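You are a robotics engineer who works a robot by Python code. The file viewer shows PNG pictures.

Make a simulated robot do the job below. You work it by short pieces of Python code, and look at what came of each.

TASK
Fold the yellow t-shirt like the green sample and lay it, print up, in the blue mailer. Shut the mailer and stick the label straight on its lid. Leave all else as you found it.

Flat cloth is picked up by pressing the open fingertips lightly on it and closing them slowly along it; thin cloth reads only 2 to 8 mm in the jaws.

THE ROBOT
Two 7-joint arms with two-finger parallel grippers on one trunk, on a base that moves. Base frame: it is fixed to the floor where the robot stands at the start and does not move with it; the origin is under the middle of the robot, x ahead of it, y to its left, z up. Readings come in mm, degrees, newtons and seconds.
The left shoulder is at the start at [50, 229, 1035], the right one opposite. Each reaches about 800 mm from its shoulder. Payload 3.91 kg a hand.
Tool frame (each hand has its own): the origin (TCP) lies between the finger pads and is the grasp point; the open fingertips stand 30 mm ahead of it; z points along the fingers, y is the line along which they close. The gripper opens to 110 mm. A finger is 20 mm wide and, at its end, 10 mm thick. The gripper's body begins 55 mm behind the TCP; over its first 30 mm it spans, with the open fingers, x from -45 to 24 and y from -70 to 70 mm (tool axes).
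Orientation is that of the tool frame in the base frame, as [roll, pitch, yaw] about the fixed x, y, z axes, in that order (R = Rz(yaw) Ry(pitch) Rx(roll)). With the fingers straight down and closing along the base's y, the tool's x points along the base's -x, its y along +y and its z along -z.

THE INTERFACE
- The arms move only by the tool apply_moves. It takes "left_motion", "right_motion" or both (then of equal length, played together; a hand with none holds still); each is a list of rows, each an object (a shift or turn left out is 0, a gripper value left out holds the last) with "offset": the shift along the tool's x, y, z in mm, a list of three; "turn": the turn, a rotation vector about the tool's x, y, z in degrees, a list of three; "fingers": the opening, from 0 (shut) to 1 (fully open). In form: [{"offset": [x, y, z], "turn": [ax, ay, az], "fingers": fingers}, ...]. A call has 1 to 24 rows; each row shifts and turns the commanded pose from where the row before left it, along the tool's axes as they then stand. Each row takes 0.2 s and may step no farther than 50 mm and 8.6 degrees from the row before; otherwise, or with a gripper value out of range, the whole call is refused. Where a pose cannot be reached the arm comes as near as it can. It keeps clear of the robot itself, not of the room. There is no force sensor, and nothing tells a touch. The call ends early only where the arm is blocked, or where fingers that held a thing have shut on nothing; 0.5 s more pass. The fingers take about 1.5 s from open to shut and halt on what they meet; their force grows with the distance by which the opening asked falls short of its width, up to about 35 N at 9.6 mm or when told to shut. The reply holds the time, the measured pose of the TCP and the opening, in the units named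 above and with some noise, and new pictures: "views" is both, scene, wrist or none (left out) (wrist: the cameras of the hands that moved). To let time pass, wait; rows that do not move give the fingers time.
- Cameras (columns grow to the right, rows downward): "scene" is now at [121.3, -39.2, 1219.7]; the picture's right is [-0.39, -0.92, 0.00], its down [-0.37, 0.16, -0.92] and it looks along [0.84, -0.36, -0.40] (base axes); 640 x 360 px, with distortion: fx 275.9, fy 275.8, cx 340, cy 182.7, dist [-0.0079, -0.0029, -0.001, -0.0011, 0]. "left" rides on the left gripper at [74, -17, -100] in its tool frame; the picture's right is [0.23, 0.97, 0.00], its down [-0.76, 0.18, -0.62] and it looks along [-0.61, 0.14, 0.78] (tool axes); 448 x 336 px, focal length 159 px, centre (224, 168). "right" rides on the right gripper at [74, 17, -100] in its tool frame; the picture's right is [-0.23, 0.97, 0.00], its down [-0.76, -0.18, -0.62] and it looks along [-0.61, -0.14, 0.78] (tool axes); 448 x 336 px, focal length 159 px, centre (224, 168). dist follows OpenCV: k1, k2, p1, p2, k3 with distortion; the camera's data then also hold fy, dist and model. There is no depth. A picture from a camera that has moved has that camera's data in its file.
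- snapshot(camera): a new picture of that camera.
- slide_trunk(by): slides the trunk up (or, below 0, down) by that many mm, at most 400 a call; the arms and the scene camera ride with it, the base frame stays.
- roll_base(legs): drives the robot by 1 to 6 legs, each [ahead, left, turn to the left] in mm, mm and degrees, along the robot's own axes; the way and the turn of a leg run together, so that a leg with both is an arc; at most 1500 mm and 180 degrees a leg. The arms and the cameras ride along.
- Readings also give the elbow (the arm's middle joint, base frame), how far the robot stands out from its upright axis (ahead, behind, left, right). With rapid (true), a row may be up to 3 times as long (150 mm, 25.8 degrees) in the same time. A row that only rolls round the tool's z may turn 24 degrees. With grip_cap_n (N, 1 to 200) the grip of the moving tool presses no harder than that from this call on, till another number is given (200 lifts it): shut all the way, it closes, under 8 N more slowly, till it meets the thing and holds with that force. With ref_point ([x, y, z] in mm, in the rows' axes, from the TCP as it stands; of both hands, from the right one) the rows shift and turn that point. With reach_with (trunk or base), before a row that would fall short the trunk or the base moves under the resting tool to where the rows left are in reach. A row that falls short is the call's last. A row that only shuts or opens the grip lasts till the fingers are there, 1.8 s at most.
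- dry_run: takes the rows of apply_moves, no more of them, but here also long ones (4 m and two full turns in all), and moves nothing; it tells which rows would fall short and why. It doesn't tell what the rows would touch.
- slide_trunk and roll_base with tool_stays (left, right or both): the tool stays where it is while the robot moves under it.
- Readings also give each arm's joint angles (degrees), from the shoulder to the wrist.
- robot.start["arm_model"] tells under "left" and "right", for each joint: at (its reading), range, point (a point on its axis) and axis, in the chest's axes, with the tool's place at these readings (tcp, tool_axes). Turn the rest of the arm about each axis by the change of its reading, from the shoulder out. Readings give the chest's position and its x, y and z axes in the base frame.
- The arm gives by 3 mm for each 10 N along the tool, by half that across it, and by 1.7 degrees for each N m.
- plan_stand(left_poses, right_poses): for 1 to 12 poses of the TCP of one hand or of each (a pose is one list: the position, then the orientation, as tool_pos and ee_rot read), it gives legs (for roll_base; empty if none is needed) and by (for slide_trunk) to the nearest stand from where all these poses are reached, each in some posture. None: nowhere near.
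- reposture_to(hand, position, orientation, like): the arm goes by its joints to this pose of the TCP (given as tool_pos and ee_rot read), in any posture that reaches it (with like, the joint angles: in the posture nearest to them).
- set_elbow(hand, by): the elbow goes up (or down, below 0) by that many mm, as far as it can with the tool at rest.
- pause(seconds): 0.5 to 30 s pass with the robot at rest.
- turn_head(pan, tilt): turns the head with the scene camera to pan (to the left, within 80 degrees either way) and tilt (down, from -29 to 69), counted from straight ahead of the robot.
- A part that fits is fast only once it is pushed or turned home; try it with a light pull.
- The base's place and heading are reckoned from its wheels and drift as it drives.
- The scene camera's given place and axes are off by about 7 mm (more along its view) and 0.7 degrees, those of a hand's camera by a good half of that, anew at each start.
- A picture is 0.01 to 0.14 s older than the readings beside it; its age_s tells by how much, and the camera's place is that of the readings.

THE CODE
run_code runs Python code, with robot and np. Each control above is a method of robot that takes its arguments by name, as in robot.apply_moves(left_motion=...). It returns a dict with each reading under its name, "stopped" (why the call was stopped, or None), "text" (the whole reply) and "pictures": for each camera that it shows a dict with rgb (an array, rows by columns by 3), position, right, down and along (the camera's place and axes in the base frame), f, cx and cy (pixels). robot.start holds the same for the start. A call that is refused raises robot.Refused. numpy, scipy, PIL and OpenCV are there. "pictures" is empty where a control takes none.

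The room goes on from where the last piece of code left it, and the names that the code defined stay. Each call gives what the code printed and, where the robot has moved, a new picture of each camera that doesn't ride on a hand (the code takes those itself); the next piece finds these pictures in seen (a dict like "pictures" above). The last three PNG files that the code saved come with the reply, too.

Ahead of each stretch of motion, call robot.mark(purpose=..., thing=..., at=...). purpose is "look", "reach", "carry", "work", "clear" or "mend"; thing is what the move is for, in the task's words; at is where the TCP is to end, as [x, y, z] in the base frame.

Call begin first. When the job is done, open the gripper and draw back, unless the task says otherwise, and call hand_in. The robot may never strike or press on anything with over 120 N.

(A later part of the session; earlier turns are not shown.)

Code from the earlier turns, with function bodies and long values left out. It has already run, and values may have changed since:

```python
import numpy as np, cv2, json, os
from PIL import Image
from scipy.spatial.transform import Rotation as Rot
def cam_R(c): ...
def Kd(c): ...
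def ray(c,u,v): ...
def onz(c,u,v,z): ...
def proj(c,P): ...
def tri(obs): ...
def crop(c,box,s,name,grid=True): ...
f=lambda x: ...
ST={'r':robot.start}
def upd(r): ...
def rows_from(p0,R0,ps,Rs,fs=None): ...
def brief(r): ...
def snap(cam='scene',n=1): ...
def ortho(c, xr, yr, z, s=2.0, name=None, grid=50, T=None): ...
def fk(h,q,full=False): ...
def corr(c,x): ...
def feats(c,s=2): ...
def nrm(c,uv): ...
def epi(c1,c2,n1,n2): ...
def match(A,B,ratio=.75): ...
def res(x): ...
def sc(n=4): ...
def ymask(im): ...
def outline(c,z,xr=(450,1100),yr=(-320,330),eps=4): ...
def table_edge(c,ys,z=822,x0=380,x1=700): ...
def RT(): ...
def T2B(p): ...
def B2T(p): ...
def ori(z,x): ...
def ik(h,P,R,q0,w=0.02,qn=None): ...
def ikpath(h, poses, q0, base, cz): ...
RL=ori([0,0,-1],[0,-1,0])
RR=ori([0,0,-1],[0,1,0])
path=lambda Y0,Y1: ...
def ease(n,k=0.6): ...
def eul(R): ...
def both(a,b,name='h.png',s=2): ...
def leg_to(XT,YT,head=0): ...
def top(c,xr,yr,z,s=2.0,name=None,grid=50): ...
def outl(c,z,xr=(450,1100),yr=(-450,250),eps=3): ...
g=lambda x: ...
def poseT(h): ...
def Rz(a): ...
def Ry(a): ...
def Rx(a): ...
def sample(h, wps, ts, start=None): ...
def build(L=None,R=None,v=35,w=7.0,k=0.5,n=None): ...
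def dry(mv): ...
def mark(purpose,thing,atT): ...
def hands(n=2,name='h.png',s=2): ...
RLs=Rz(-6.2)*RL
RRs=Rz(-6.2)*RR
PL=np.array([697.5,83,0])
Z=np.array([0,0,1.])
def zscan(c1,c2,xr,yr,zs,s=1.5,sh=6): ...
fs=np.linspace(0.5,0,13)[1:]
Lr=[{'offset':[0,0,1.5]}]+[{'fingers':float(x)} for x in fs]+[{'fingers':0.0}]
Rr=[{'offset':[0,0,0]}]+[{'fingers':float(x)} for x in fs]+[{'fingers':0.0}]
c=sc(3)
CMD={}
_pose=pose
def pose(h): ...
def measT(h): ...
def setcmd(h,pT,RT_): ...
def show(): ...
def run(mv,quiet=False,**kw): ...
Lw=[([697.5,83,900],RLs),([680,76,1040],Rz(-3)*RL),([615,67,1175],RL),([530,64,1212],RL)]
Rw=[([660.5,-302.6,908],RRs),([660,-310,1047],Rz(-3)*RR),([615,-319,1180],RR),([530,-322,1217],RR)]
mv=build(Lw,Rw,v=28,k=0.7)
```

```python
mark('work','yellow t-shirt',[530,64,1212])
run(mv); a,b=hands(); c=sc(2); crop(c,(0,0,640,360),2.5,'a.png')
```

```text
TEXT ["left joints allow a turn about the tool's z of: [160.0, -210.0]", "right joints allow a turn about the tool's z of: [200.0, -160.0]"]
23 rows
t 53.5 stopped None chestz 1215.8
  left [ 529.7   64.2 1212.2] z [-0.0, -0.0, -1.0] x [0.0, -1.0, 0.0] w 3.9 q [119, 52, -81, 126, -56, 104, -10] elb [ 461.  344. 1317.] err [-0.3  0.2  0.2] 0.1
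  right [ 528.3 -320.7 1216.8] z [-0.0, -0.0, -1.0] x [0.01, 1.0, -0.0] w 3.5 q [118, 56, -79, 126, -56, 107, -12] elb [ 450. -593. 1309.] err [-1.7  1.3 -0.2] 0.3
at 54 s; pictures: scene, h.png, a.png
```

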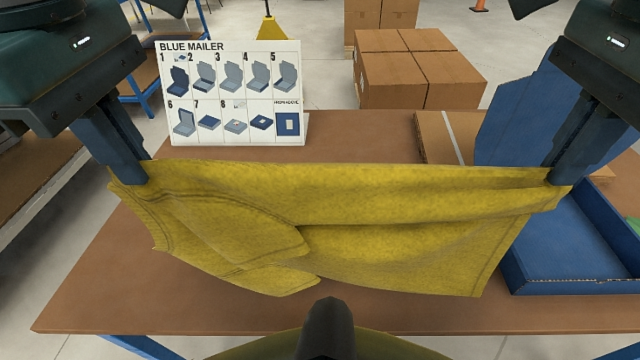

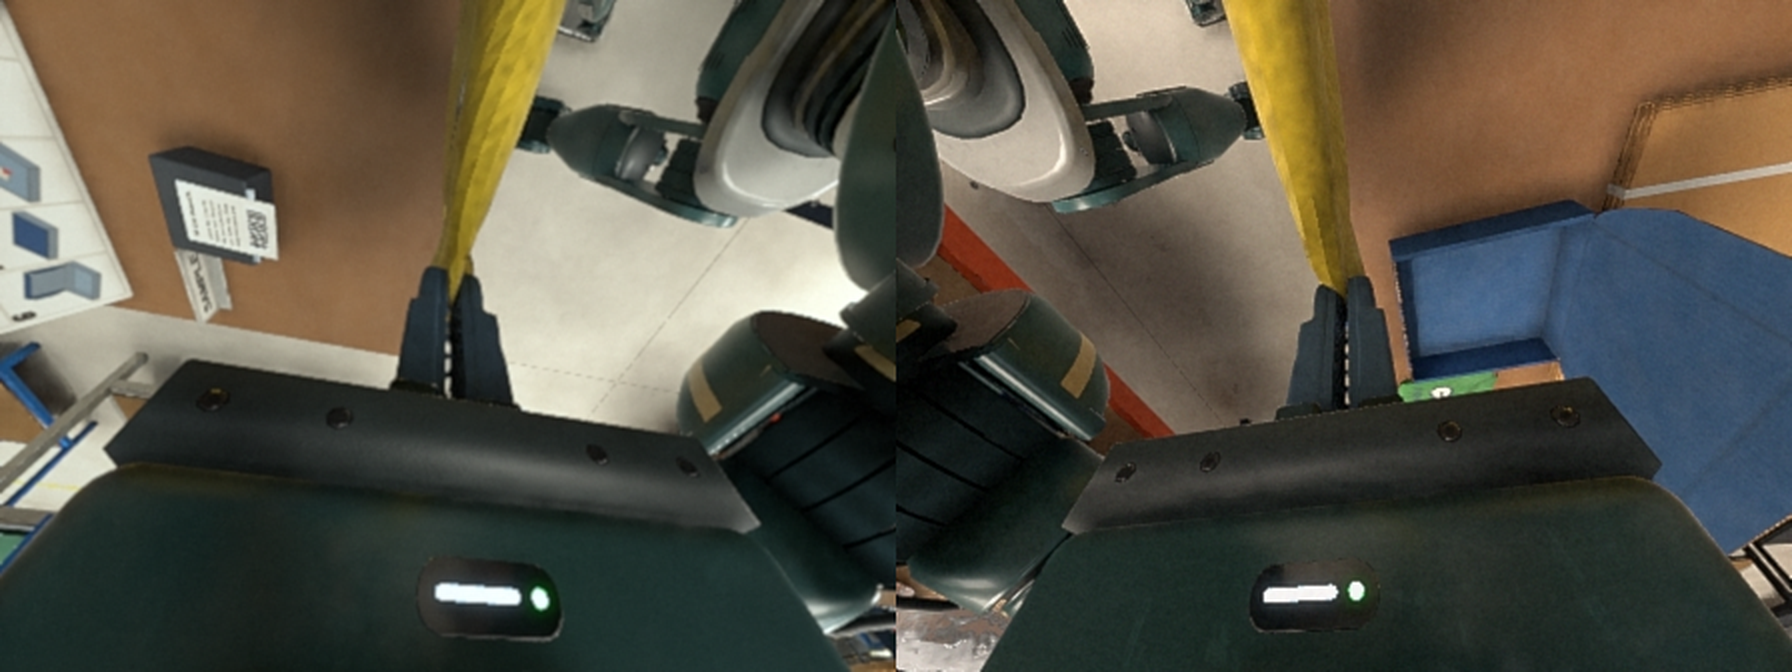

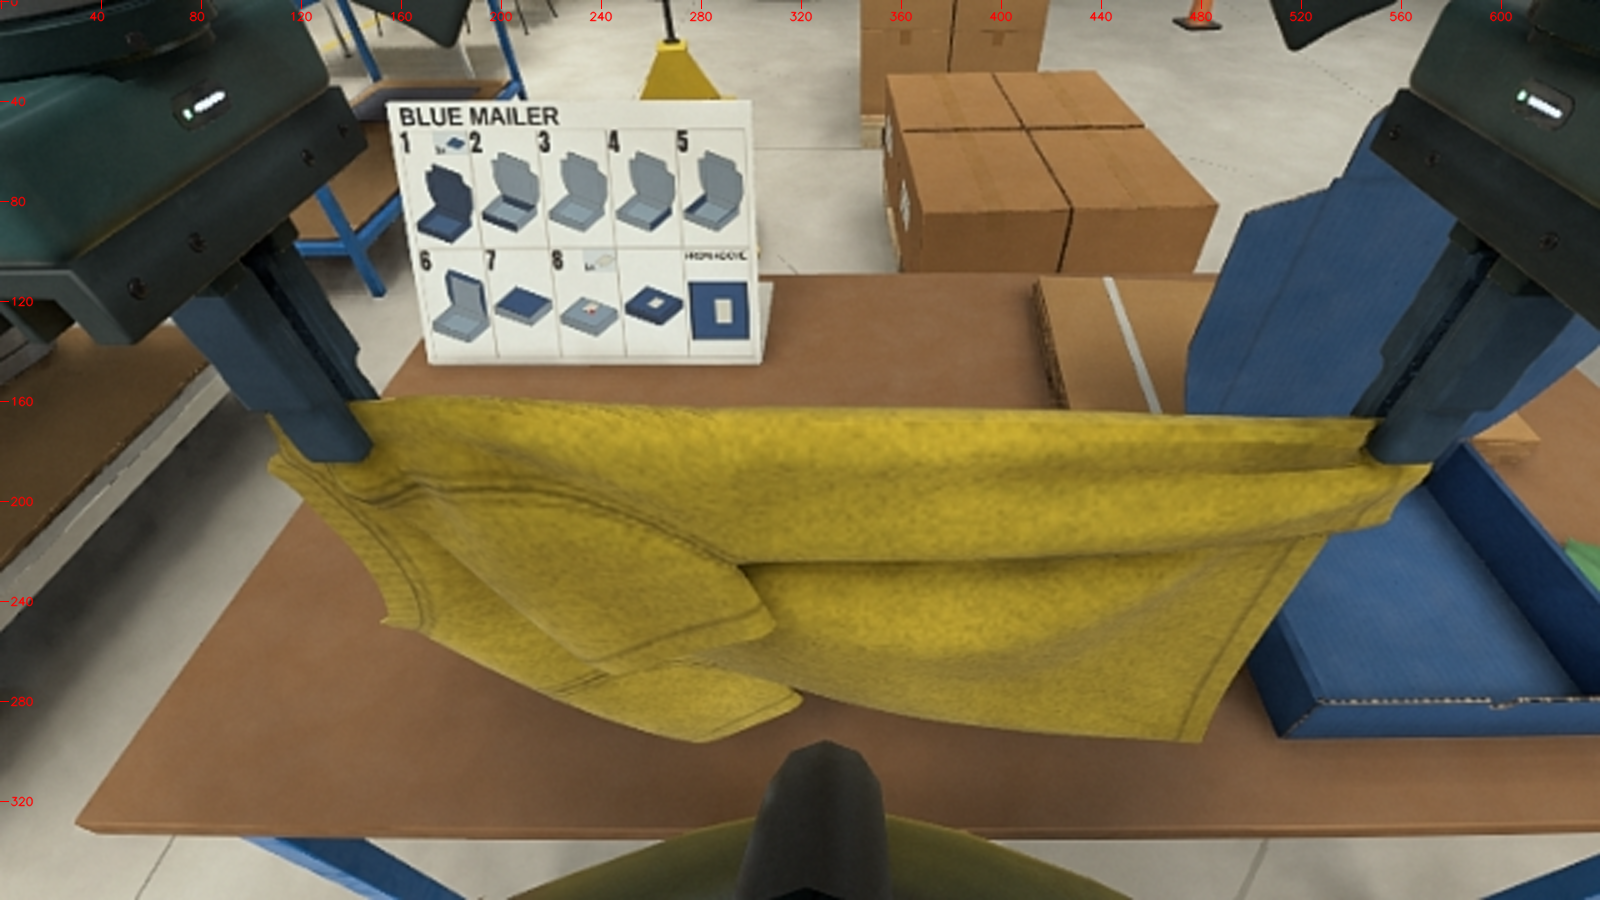

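```python
c=sc(6); crop(c,(190,230,360,320),9,'a.png')
a=snap('left',4); crop(a,(170,0,310,140),7,'b.png')
def onX(c,u,v,X):
    o,r_=ray(c,u,v); o=B2T(o); r_=RT().inv().apply(r_); return o+r_*(X-o[0])/r_[0]
def onY(c,u,v,Y):
    o,r_=ray(c,u,v); o=B2T(o); r_=RT().inv().apply(r_); return o+r_*(Y-o[1])/r_[1]
def onZ(c,u,v,z): return B2T(onz(c,u,v,z))
def projT(c,P): return proj(c,T2B(P))
for nm,uv in (('tip',(280,296)),('slv corner',(320,280)),('hem',(480,296)),('collar',(153,248)),('armpit',(307,275)),('top slv tip',(238,267)),('flap hem',(556,208))):
    print(nm,[onX(c,*uv,X) for X in(515,530,545,560)], projT(a,[onX(c,*uv,X) for X in(515,530,545,560)]).round(0).tolist())
```

```text
tip [array([515. , -30.8, 944.7]), array([530. , -22.5, 907.3]), array([545. , -14.2, 869.8]), array([560. ,  -5.9, 832.4])] [[245.0, 31.0], [234.0, 35.0], [225.0, 38.0], [218.0, 41.0]]
slv corner [array([ 515. ,  -94.4, 1000. ]), array([530. , -91.8, 967.5]), array([545. , -89.1, 935.1]), array([560. , -86.5, 902.6])] [[265.0, -37.0], [249.0, -29.0], [237.0, -23.0], [227.0, -18.0]]
hem [array([ 515. , -333.2,  946.1]), array([ 530. , -352. ,  908.8]), array([ 545. , -370.8,  871.5]), array([ 560. , -389.5,  834.2])] [[401.0, -622.0], [361.0, -568.0], [331.0, -528.0], [308.0, -496.0]]
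collar [array([ 515. ,   95.6, 1081.2]), array([ 530. ,  115.2, 1056. ]), array([ 545. ,  134.8, 1030.8]), array([ 560. ,  154.5, 1005.6])] [[228.0, 130.0], [217.0, 132.0], [208.0, 134.0], [200.0, 135.0]]
armpit [array([ 515. ,  -77.9, 1014.9]), array([530. , -73.8, 983.7]), array([545. , -69.7, 952.6]), array([560. , -65.6, 921.4])] [[262.0, -21.0], [247.0, -14.0], [234.0, -8.0], [224.0, -3.0]]
top slv tip [array([ 515. ,    8.4, 1036.3]), array([ 530. ,   20.2, 1007.1]), array([545. ,  32. , 977.8]), array([560. ,  43.8, 948.6])] [[243.0, 62.0], [230.0, 66.0], [220.0, 70.0], [211.0, 72.0]]
flap hem [array([ 515. , -330.4, 1156.5]), array([ 530. , -348.9, 1138. ]), array([ 545. , -367.5, 1119.5]), array([ 560., -386., 1101.])] [[-22.0, 957.0], [-1.0, 1037.0], [21.0, 1120.0], [43.0, 1205.0]]
at 55 s; pictures: a.png, b.png
```

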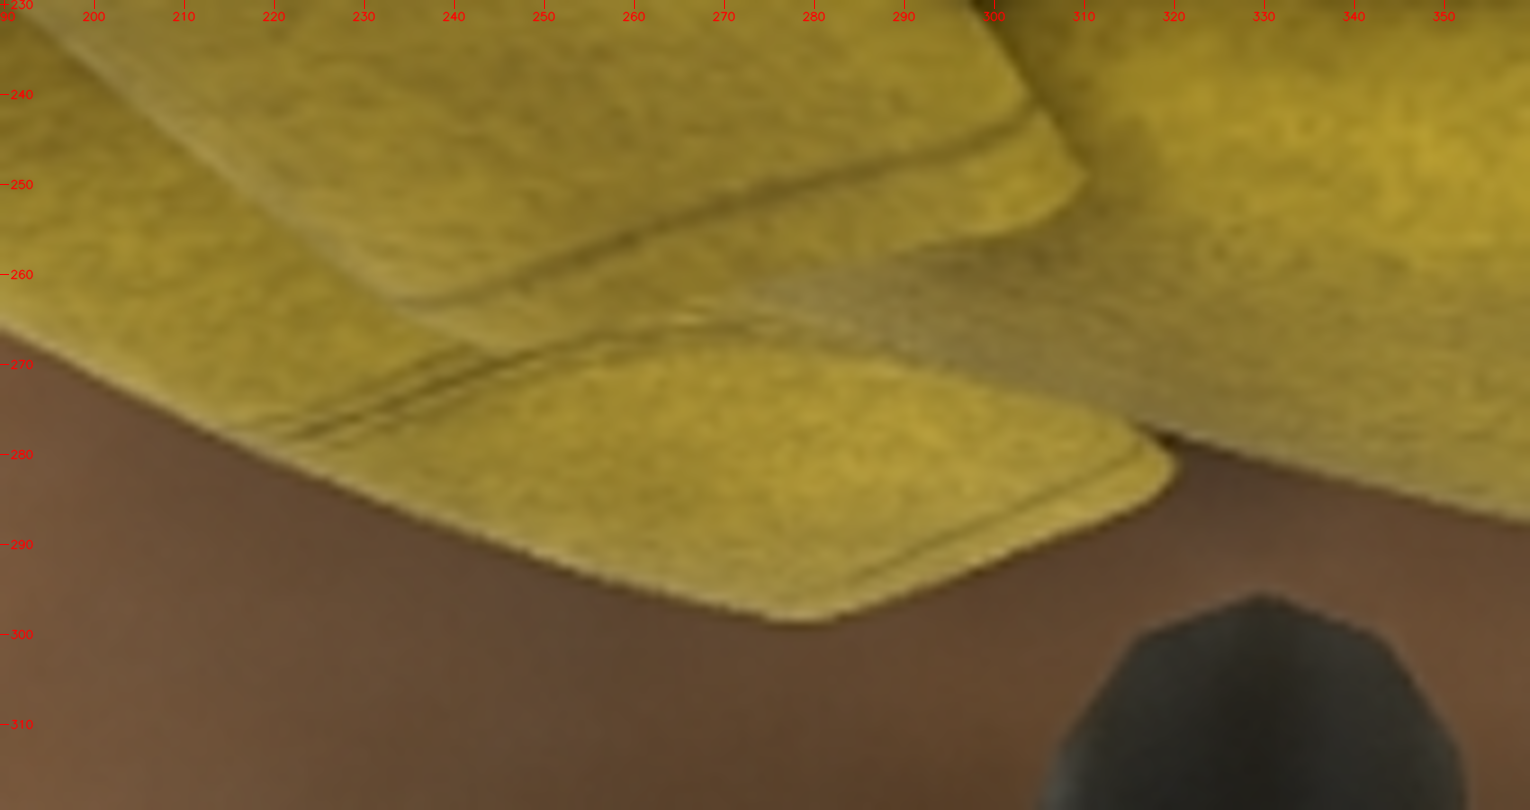

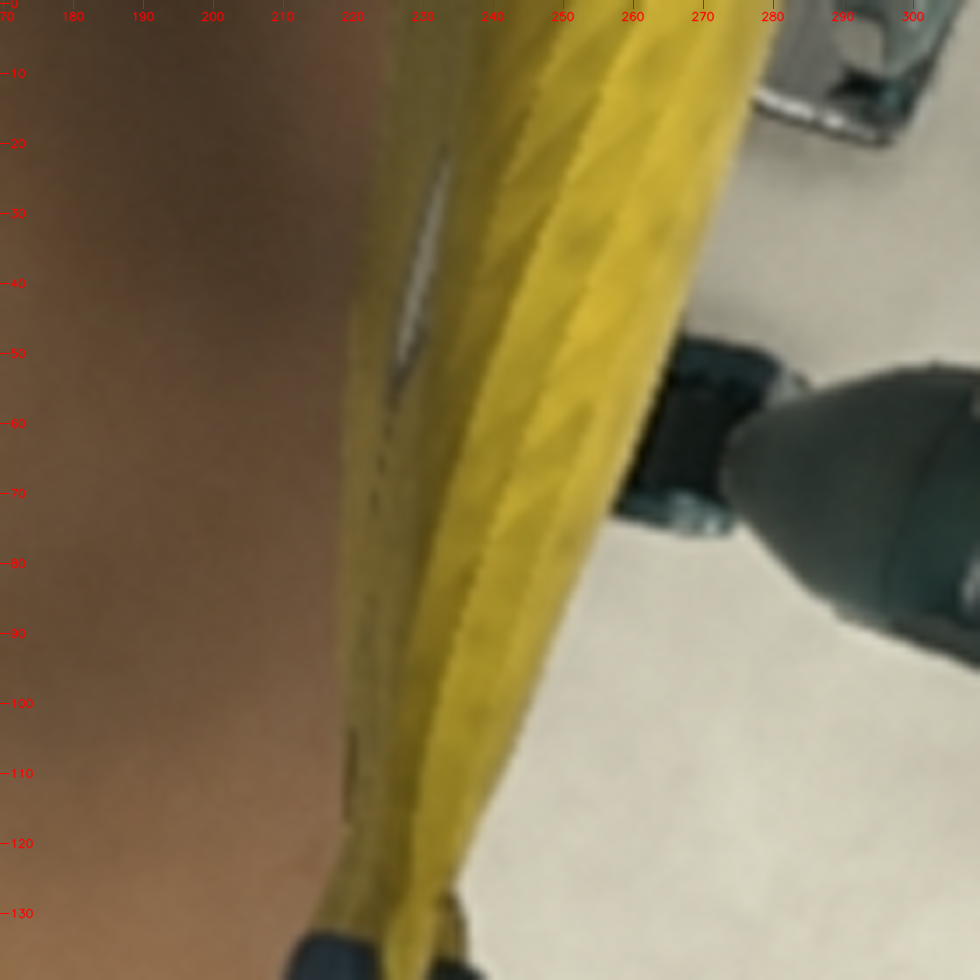

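```python
print(onZ(c,497.5,84,1123),onZ(c,474.5,148,1000))
prof=[(490,1208),(460,1196),(464,1165),(530,1135),(620,1075),(740,965),(815,888),(850,859)]
Lw=[([x,64,z],RL) for x,z in prof]; Rw=[([x,-322,z+6],RR) for x,z in prof]
mv=build(Lw,Rw,v=22,k=0.4); dry(mv)
ikpath('right',[(w[0],RR) for w in Rw],ST['r']['right_joint angles'],(233,-120),1215)
```

```text
[ 840.  -415.4 1123. ] [ 803.5 -402.3 1000. ]
34 rows: every row is in reach
right [ 490 -322 1214] q [126.  59. -83. 133. -50. 104. -10.] err 0.0 elbow [ 426. -604. 1321.]
right [ 460 -322 1202] q [130.  61. -84. 139. -46. 101.  -7.] err 0.0 elbow [ 411. -610. 1324.]
right [ 464 -322 1171] q [128.  62. -89. 143. -52.  97.  -7.] err 0.0 elbow [ 411. -614. 1314.]
right [ 530 -322 1141] q [121.  59. -97. 134. -65.  93. -15.] err 0.0 elbow [ 434. -605. 1304.]
right [ 620 -322 1081] q [ 111.   53. -104.  119.  -77.   87.  -25.] err 0.0 elbow [ 474. -584. 1284.]
right [ 740 -322  971] q [  95.   39. -107.   90.  -86.   76.  -41.] err 0.0 elbow [ 535. -530. 1231.]
right [ 815 -322  894] q [  83.   26. -105.   60.  -86.   72.  -56.] err 0.0 elbow [ 568. -466. 1176.]
right [ 850 -322  865] q [  78.   16. -101.   38.  -86.   72.  -67.] err 0.0 elbow [ 579. -414. 1147.]
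at 55 s; pictures: scene
```

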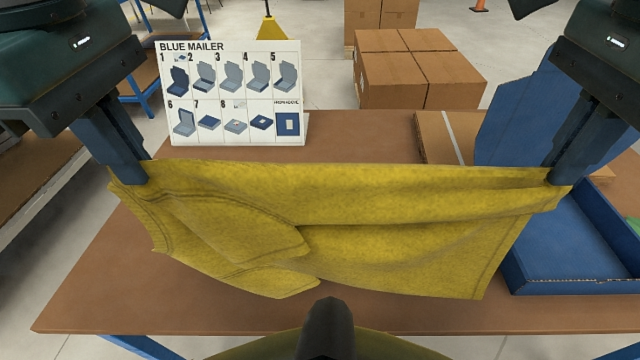

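```python
prof=[(490,1208),(460,1196),(464,1166),(530,1135),(640,1060)]
Lw=[([x,64,z],RL) for x,z in prof]; Rw=[([x,-322,z+6],RR) for x,z in prof]
mv=build(Lw,Rw,v=18,k=0.4)
mark('work','yellow t-shirt',[850,64,859])
run(mv); a,b=hands(); c=sc(2); crop(c,(0,0,640,360),2.5,'a.png')
```

```text
TEXT ["left joints allow a turn about the tool's z of: [140.0, -200.0]", "right joints allow a turn about the tool's z of: [200.0, -140.0]"]
22 rows
t 59.8 stopped None chestz 1216.2
  left [ 640.2   64.1 1060.2] z [0.0, 0.0, -1.0] x [0.0, -1.0, -0.0] w 3.9 q [99, 49, -95, 115, -84, 90, -24] elb [ 500.  330. 1250.] err [0.2 0.1 0.2] 0.1
  right [ 639.6 -321.2 1065.8] z [0.0, -0.0, -1.0] x [0.0, 1.0, -0.0] w 3.5 q [99, 52, -93, 116, -84, 91, -26] elb [ 488. -581. 1246.] err [-0.4  0.8 -0.2] 0.1
at 60 s; pictures: scene, h.png, a.png
```

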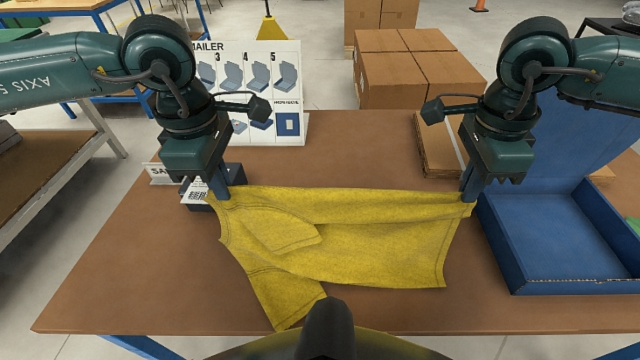

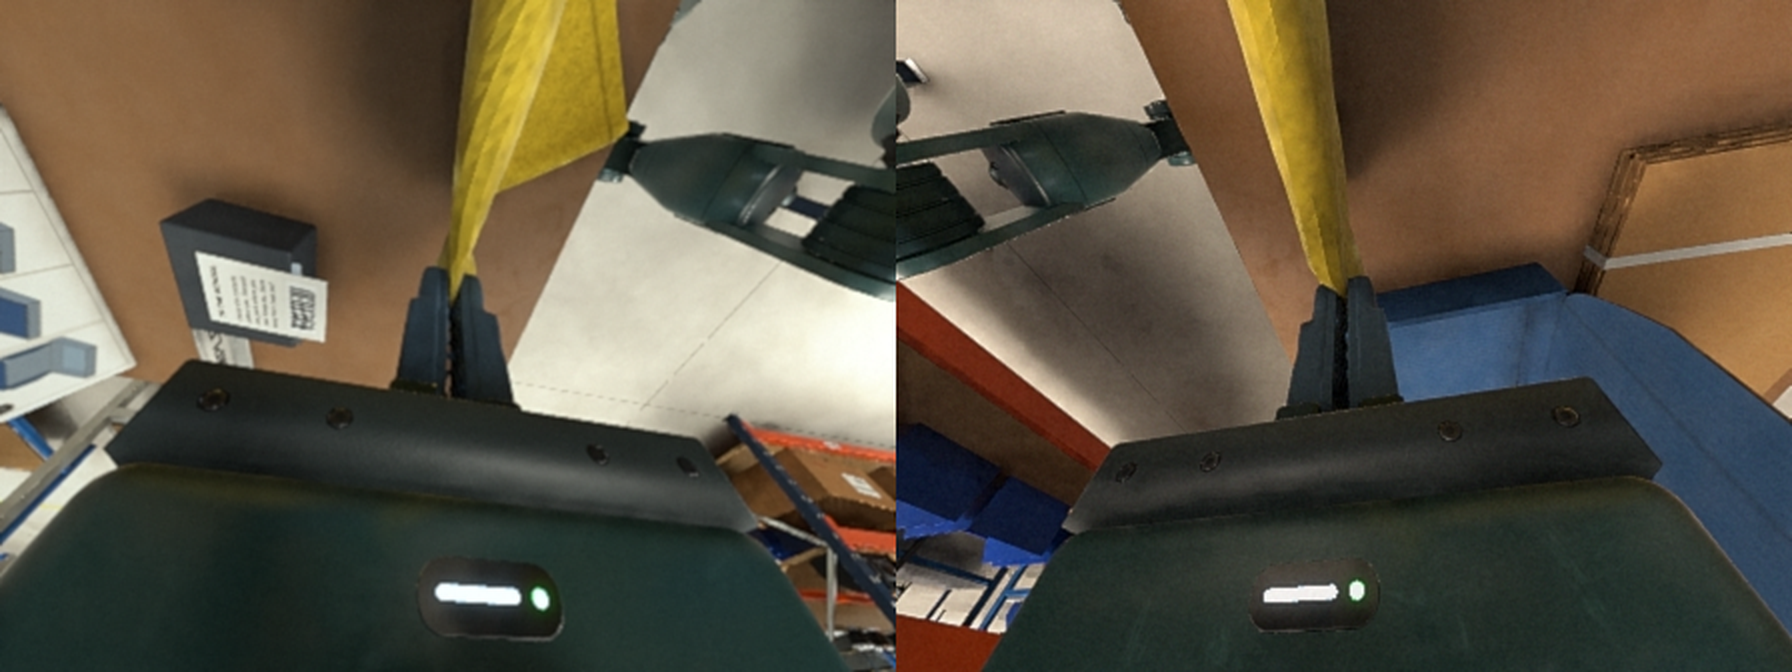

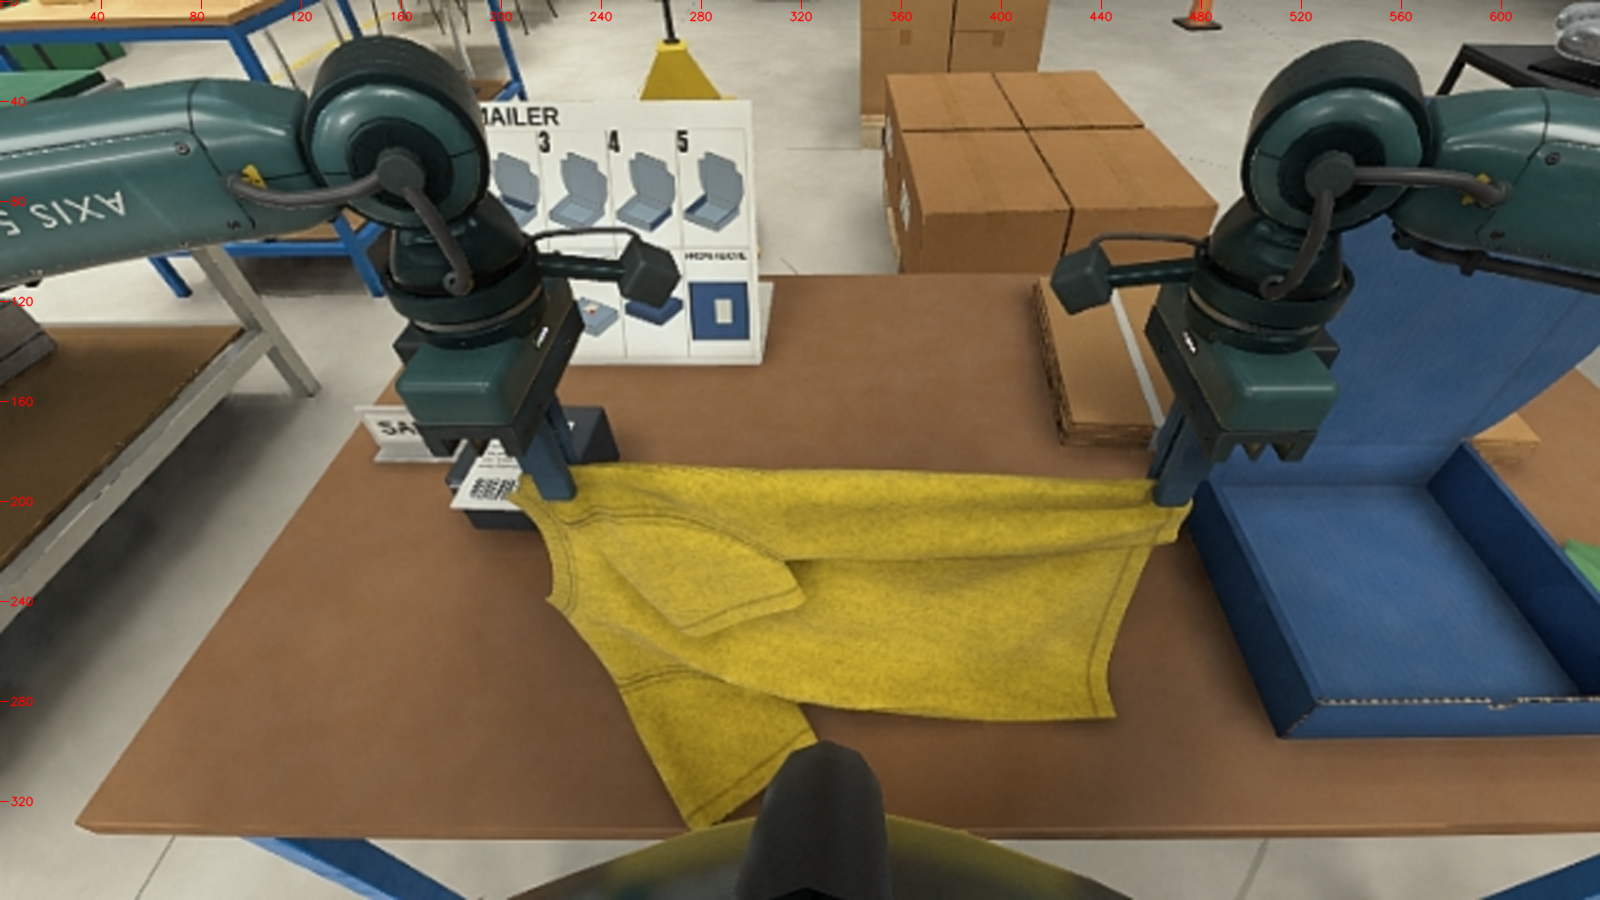

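```python
prof=[(745,975),(818,897),(853,860)]
Lw=[([x,65,z],RL) for x,z in prof]; Rw=[([x,-322,z+7],RR) for x,z in prof]
mv=build(Lw,Rw,v=20,k=0.5)
run(mv); a,b=hands(); c=sc(3); top(c,(480,950),(-450,200),826,2.4,'a.png');
```

```text
TEXT ["left joints allow a turn about the tool's z of: [100.0, -240.0]", "right joints allow a turn about the tool's z of: [240.0, -100.0]"]
19 rows
t 65.1 stopped None chestz 1215.3
  left [852.9  65.1 860.1] z [0.01, 0.01, -1.0] x [-0.0, -1.0, -0.01] w 3.9 q [76, 12, -98, 35, -89, 72, -67] elb [ 580.  158. 1139.] err [-0.1  0.1  0.1] 0.5
  right [ 853.  -322.   868.4] z [0.01, -0.0, -1.0] x [0.0, 1.0, 0.0] w 3.5 q [77, 16, -97, 38, -90, 73, -67] elb [ 579. -414. 1143.] err [-0.   0.   1.4] 0.4
at 65 s; pictures: scene, h.png, a.png
```

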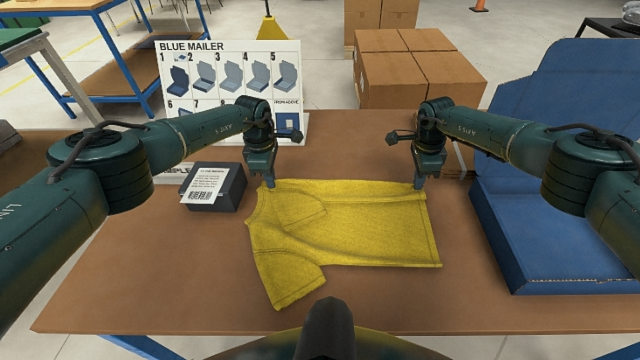

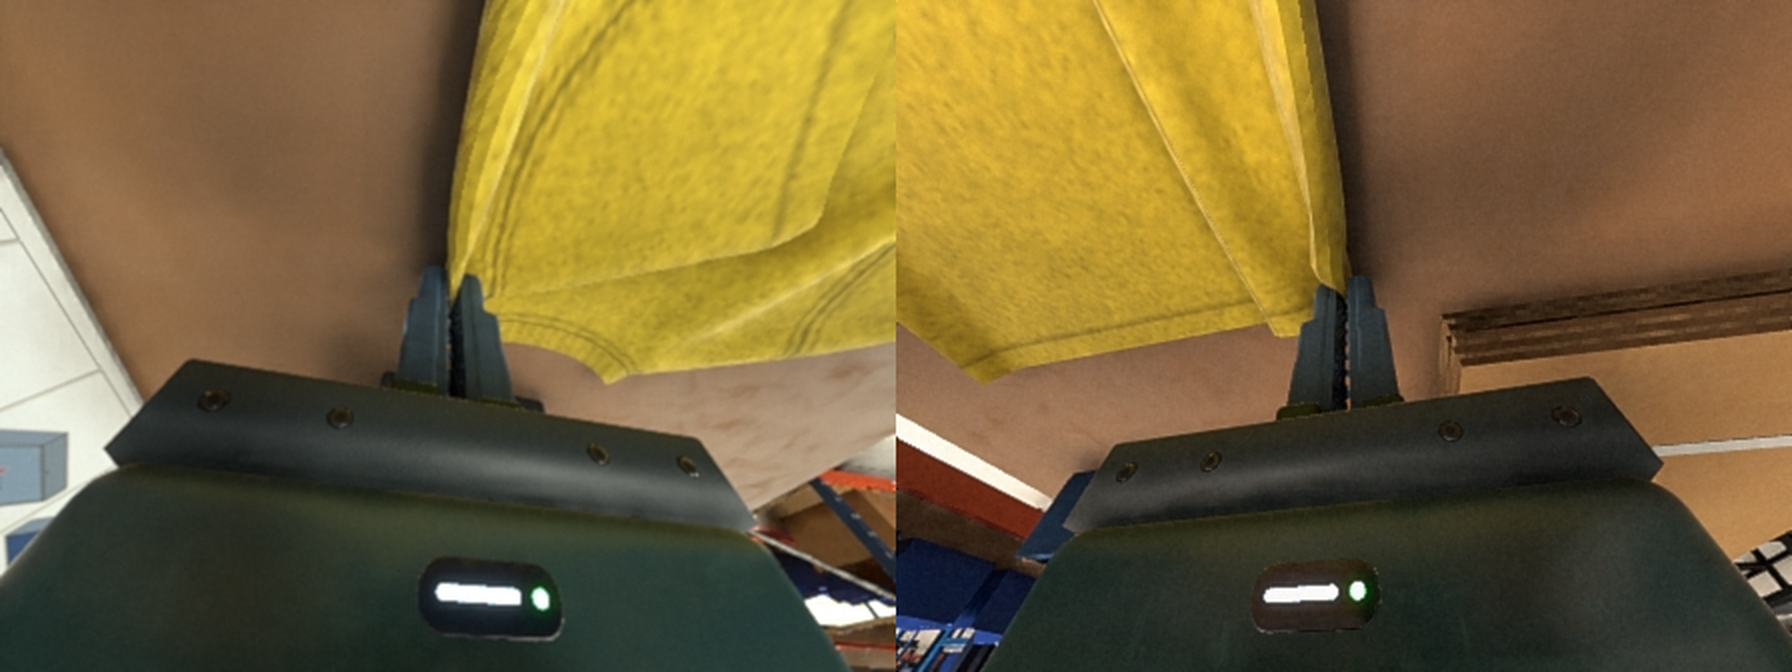

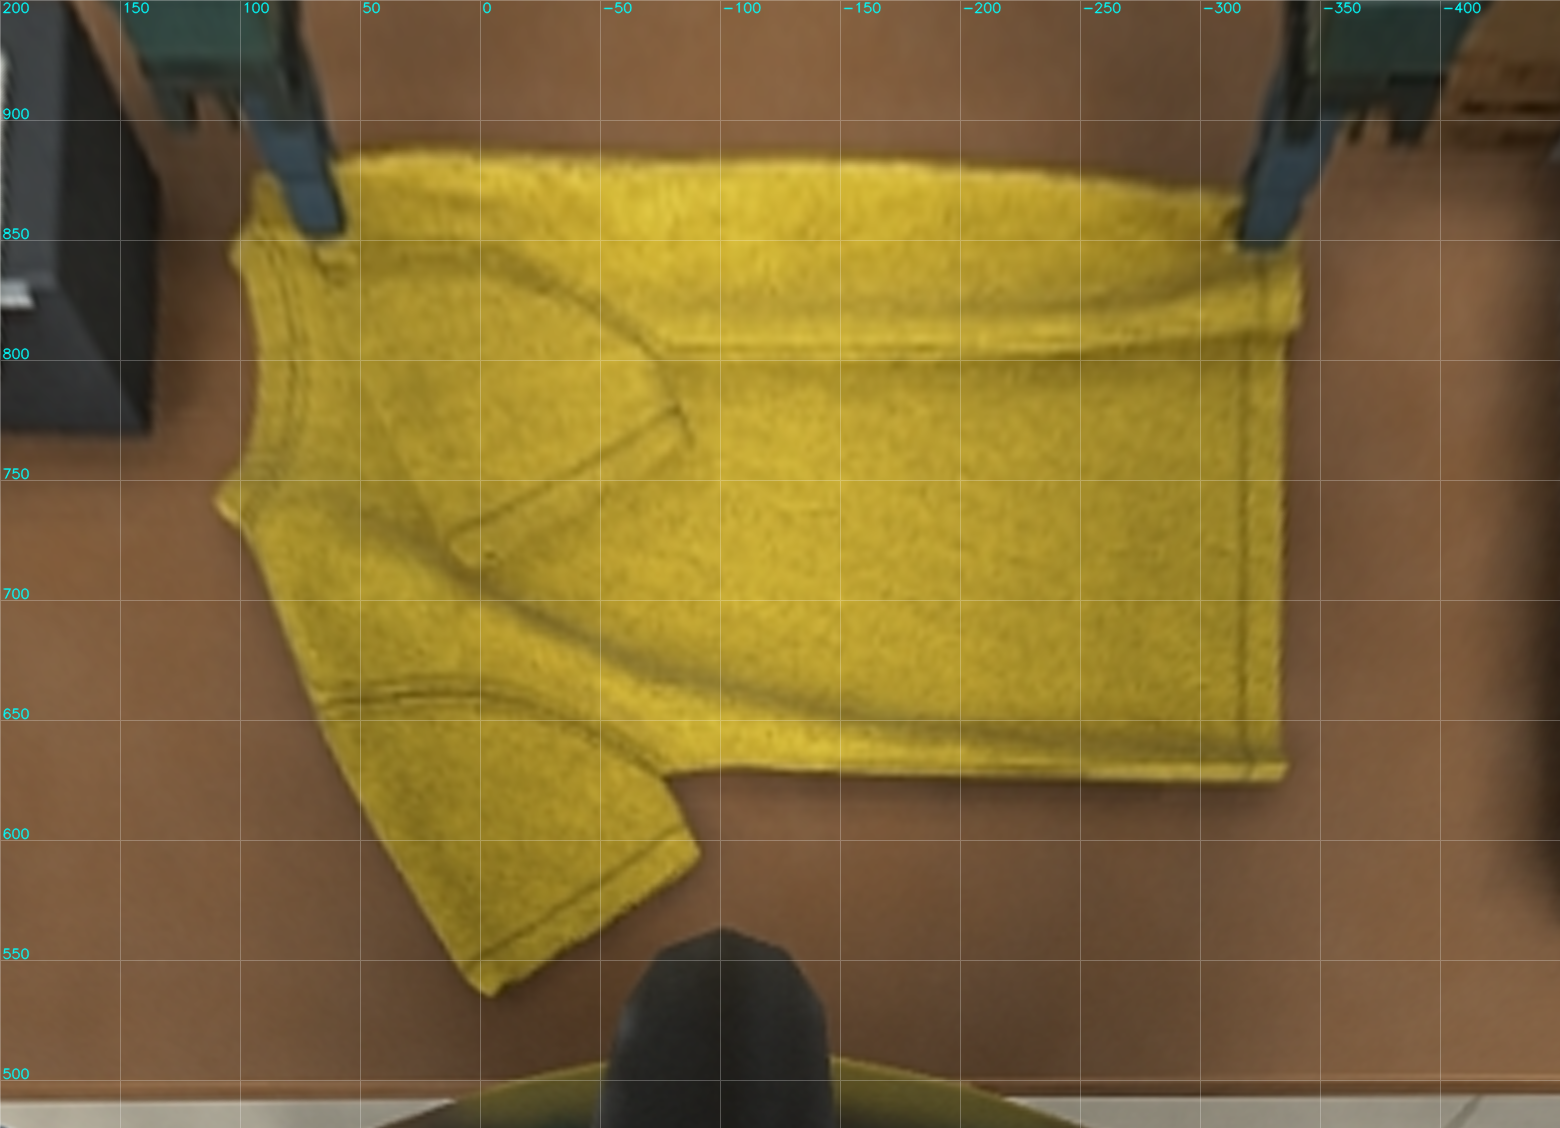

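```python
mark('clear','yellow t-shirt',[760,50,940])
Lw=[([856,65,862],RL,16),([862,65,868],RL,28),([862,65,905],RL,40),([790,55,950],RL,40)]
Rw=[([856,-322,870],RR,16),([862,-322,876],RR,28),([862,-322,912],RR,40),([790,-322,950],RR,40)]
m1=build(Lw[:2],Rw[:2],v=3,k=0); run(m1,quiet=True)
m2=build(Lw[2:],Rw[2:],v=22,k=0.4); run(m2)
a,b=hands(); c=sc(4); top(c,(480,950),(-450,200),826,2.4,'a.png');
```

```text
TEXT ["left joints allow a turn about the tool's z of: [100.0, -240.0]", "right joints allow a turn about the tool's z of: [240.0, -100.0]"]
TEXT ["left joints allow a turn about the tool's z of: [120.0, -220.0]", "right joints allow a turn about the tool's z of: [220.0, -120.0]"]
7 rows
t 68.9 stopped None chestz 1218.5
  left [789.9  55.6 950.4] z [0.0, -0.0, -1.0] x [0.01, -1.0, 0.0] w 40.9 q [87, 29, -99, 73, -90, 79, -46] elb [ 563.  245. 1199.] err [-0.1  0.6  0.4] 0.3
  right [ 789.4 -322.2  950.6] z [0.01, -0.0, -1.0] x [0.0, 1.0, -0.0] w 38.4 q [85, 33, -97, 74, -92, 80, -49] elb [ 553. -501. 1194.] err [-0.6 -0.2  0.6] 0.4
at 69 s; pictures: scene, h.png, a.png
```

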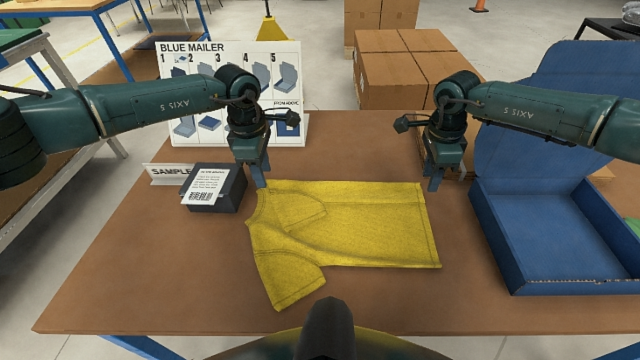

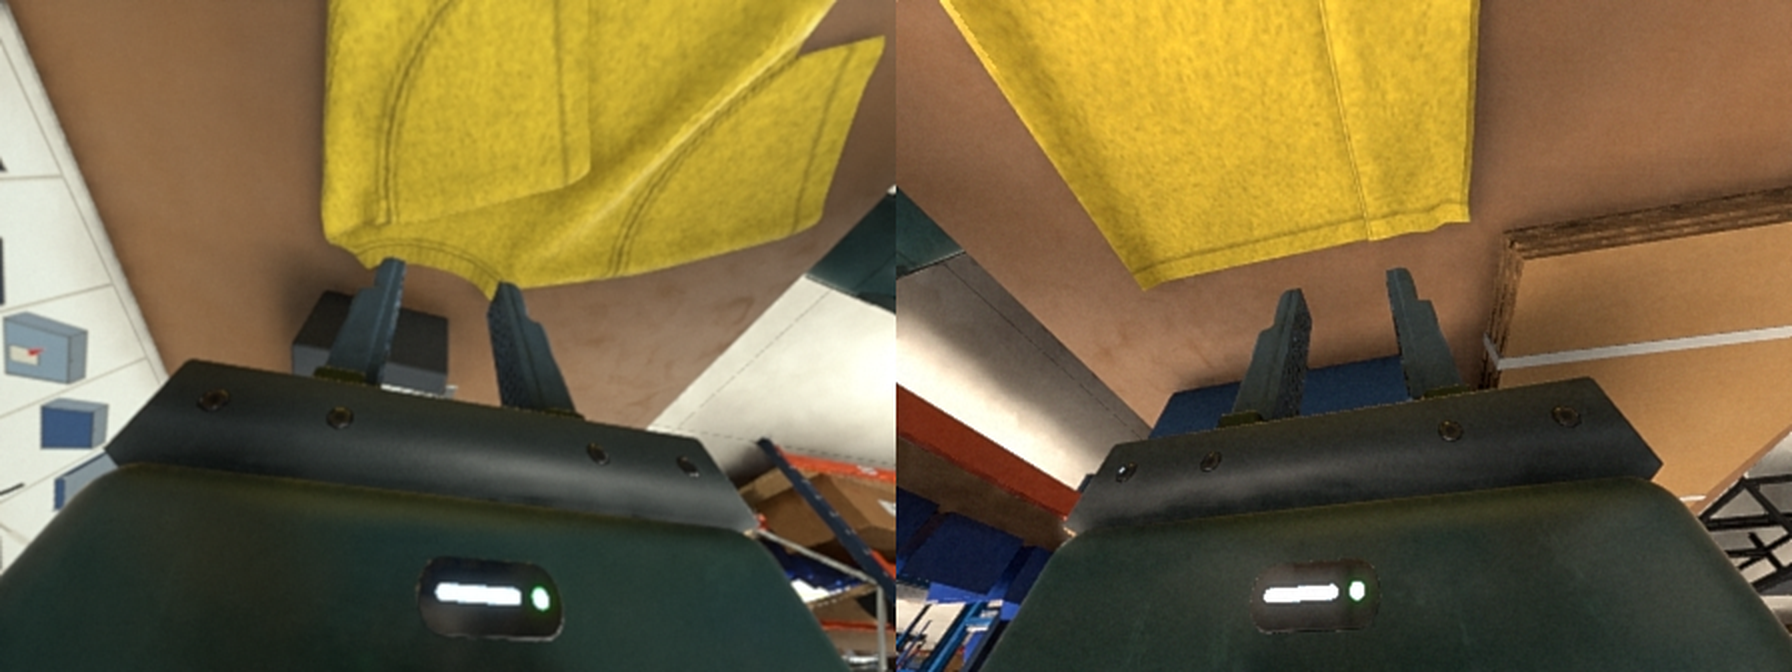

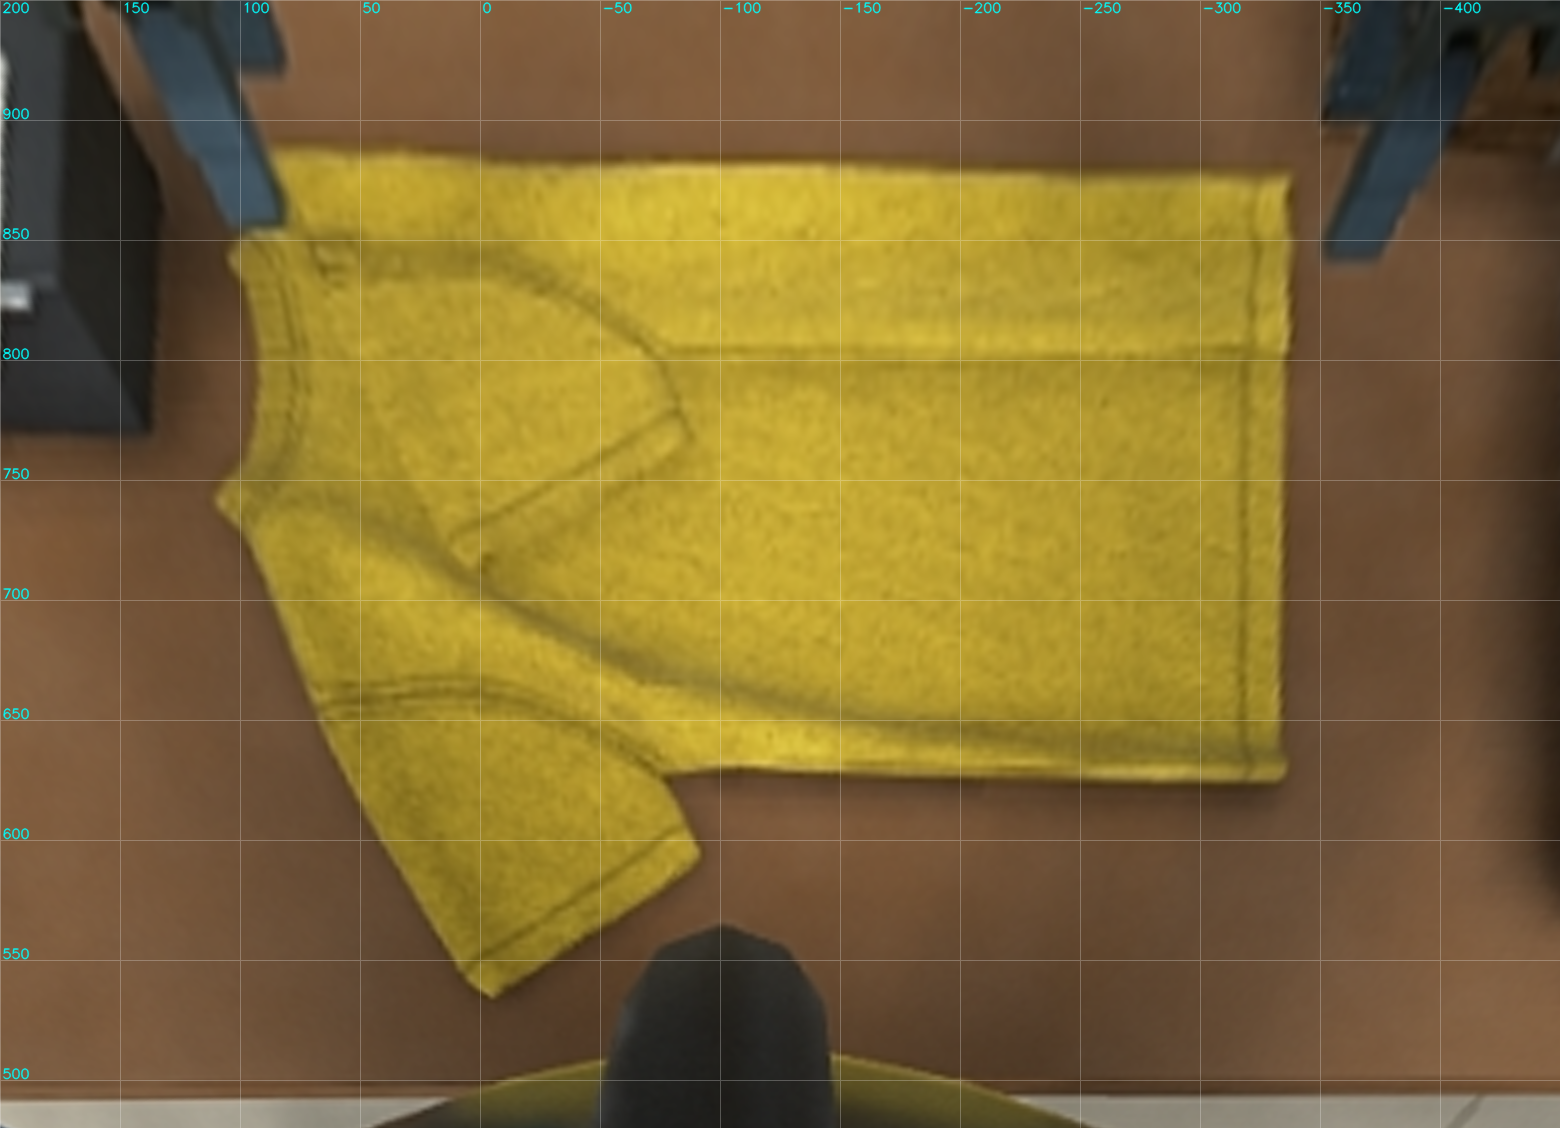

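```python
print('hem corner',B2T(tri([(b,g(1143-896),g(290)),(c,*projT(c,[626,-335,826])[0])])[0]))
def run(mv,quiet=False,**kw):
    N=len(next(iter(mv.values()))); parts=int(np.ceil(N/24)); sz=int(np.ceil(N/parts))
    for i in range(0,N,sz):
        part={k:x[i:i+sz] for k,x in mv.items()}
        st={k:pose(k[:-7]) for k in part}
        r=upd(robot.apply_moves(**part,**kw))
        for k,x in part.items():
            p,R=st[k]
            for row in x: p=p+R.apply(row.get('offset',[0,0,0]));R=R*Rot.from_rotvec(row.get('turn',[0,0,0]),degrees=True)
            CMD[k[:-7]]=(p,R)
        extra=[l for l in r['text'].split('\n') if not any(l.startswith(s) for s in('time','left_','right_','trunk travel','robot x','stands out','chest','head pan','left joints allow','right joints allow'))]
        if extra: print('TEXT',extra)
        if r['stopped']:
            print('STOP',r['stopped']); CMD.clear(); break
    if not quiet: print(N,'rows'); show()
    return r
mark('reach','yellow t-shirt',[574,-14,848])
mv=build([([640,5,925],RL,40),([574,-14,880],RL,40)],[([690,-318,925],RR,40),([643,-316,885],RR,40)],v=30); dry(mv)
run(mv); a,b=hands(3)
def tops(a,b,xr,yl,yr,z,s=4,name='b.png',grid=20):
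    top(a,xr,yl,z,s,'t1.png',grid);top(b,xr,yr,z,s,'t2.png',grid)
    im=np.hstack([np.array(Image.open('t1.png')),np.array(Image.open('t2.png'))]);os.remove('t1.png');os.remove('t2.png');Image.fromarray(im).save(name)
top(a,(510,740),(-110,90),819,4,'t1.png',20);top(b,(560,790),(-380,-220),827,4,'t2.png',20)
im=np.hstack([np.array(Image.open('t1.png')),np.array(Image.open('t2.png'))]);os.remove('t1.png');os.remove('t2.png');Image.fromarray(im).save('b.png')
```

```text
hem corner [ 624.5 -335.2  829.4]
11 rows: every row is in reach
11 rows
t 71.5 stopped None chestz 1213.3
  left [574.1 -14.5 879.8] z [-0.0, 0.0, -1.0] x [0.0, -1.0, -0.0] w 40.9 q [80, 34, -109, 118, -109, 73, -2] elb [ 545.  269. 1163.] err [ 0.1 -0.5 -0.2] 0.3
  right [ 642.2 -315.9  884.9] z [0.0, -0.0, -1.0] x [0.0, 1.0, -0.0] w 38.4 q [81, 48, -105, 109, -104, 72, -25] elb [ 504. -564. 1172.] err [-0.8  0.1 -0.1] 0.2
at 72 s; pictures: scene, h.png, b.png
```

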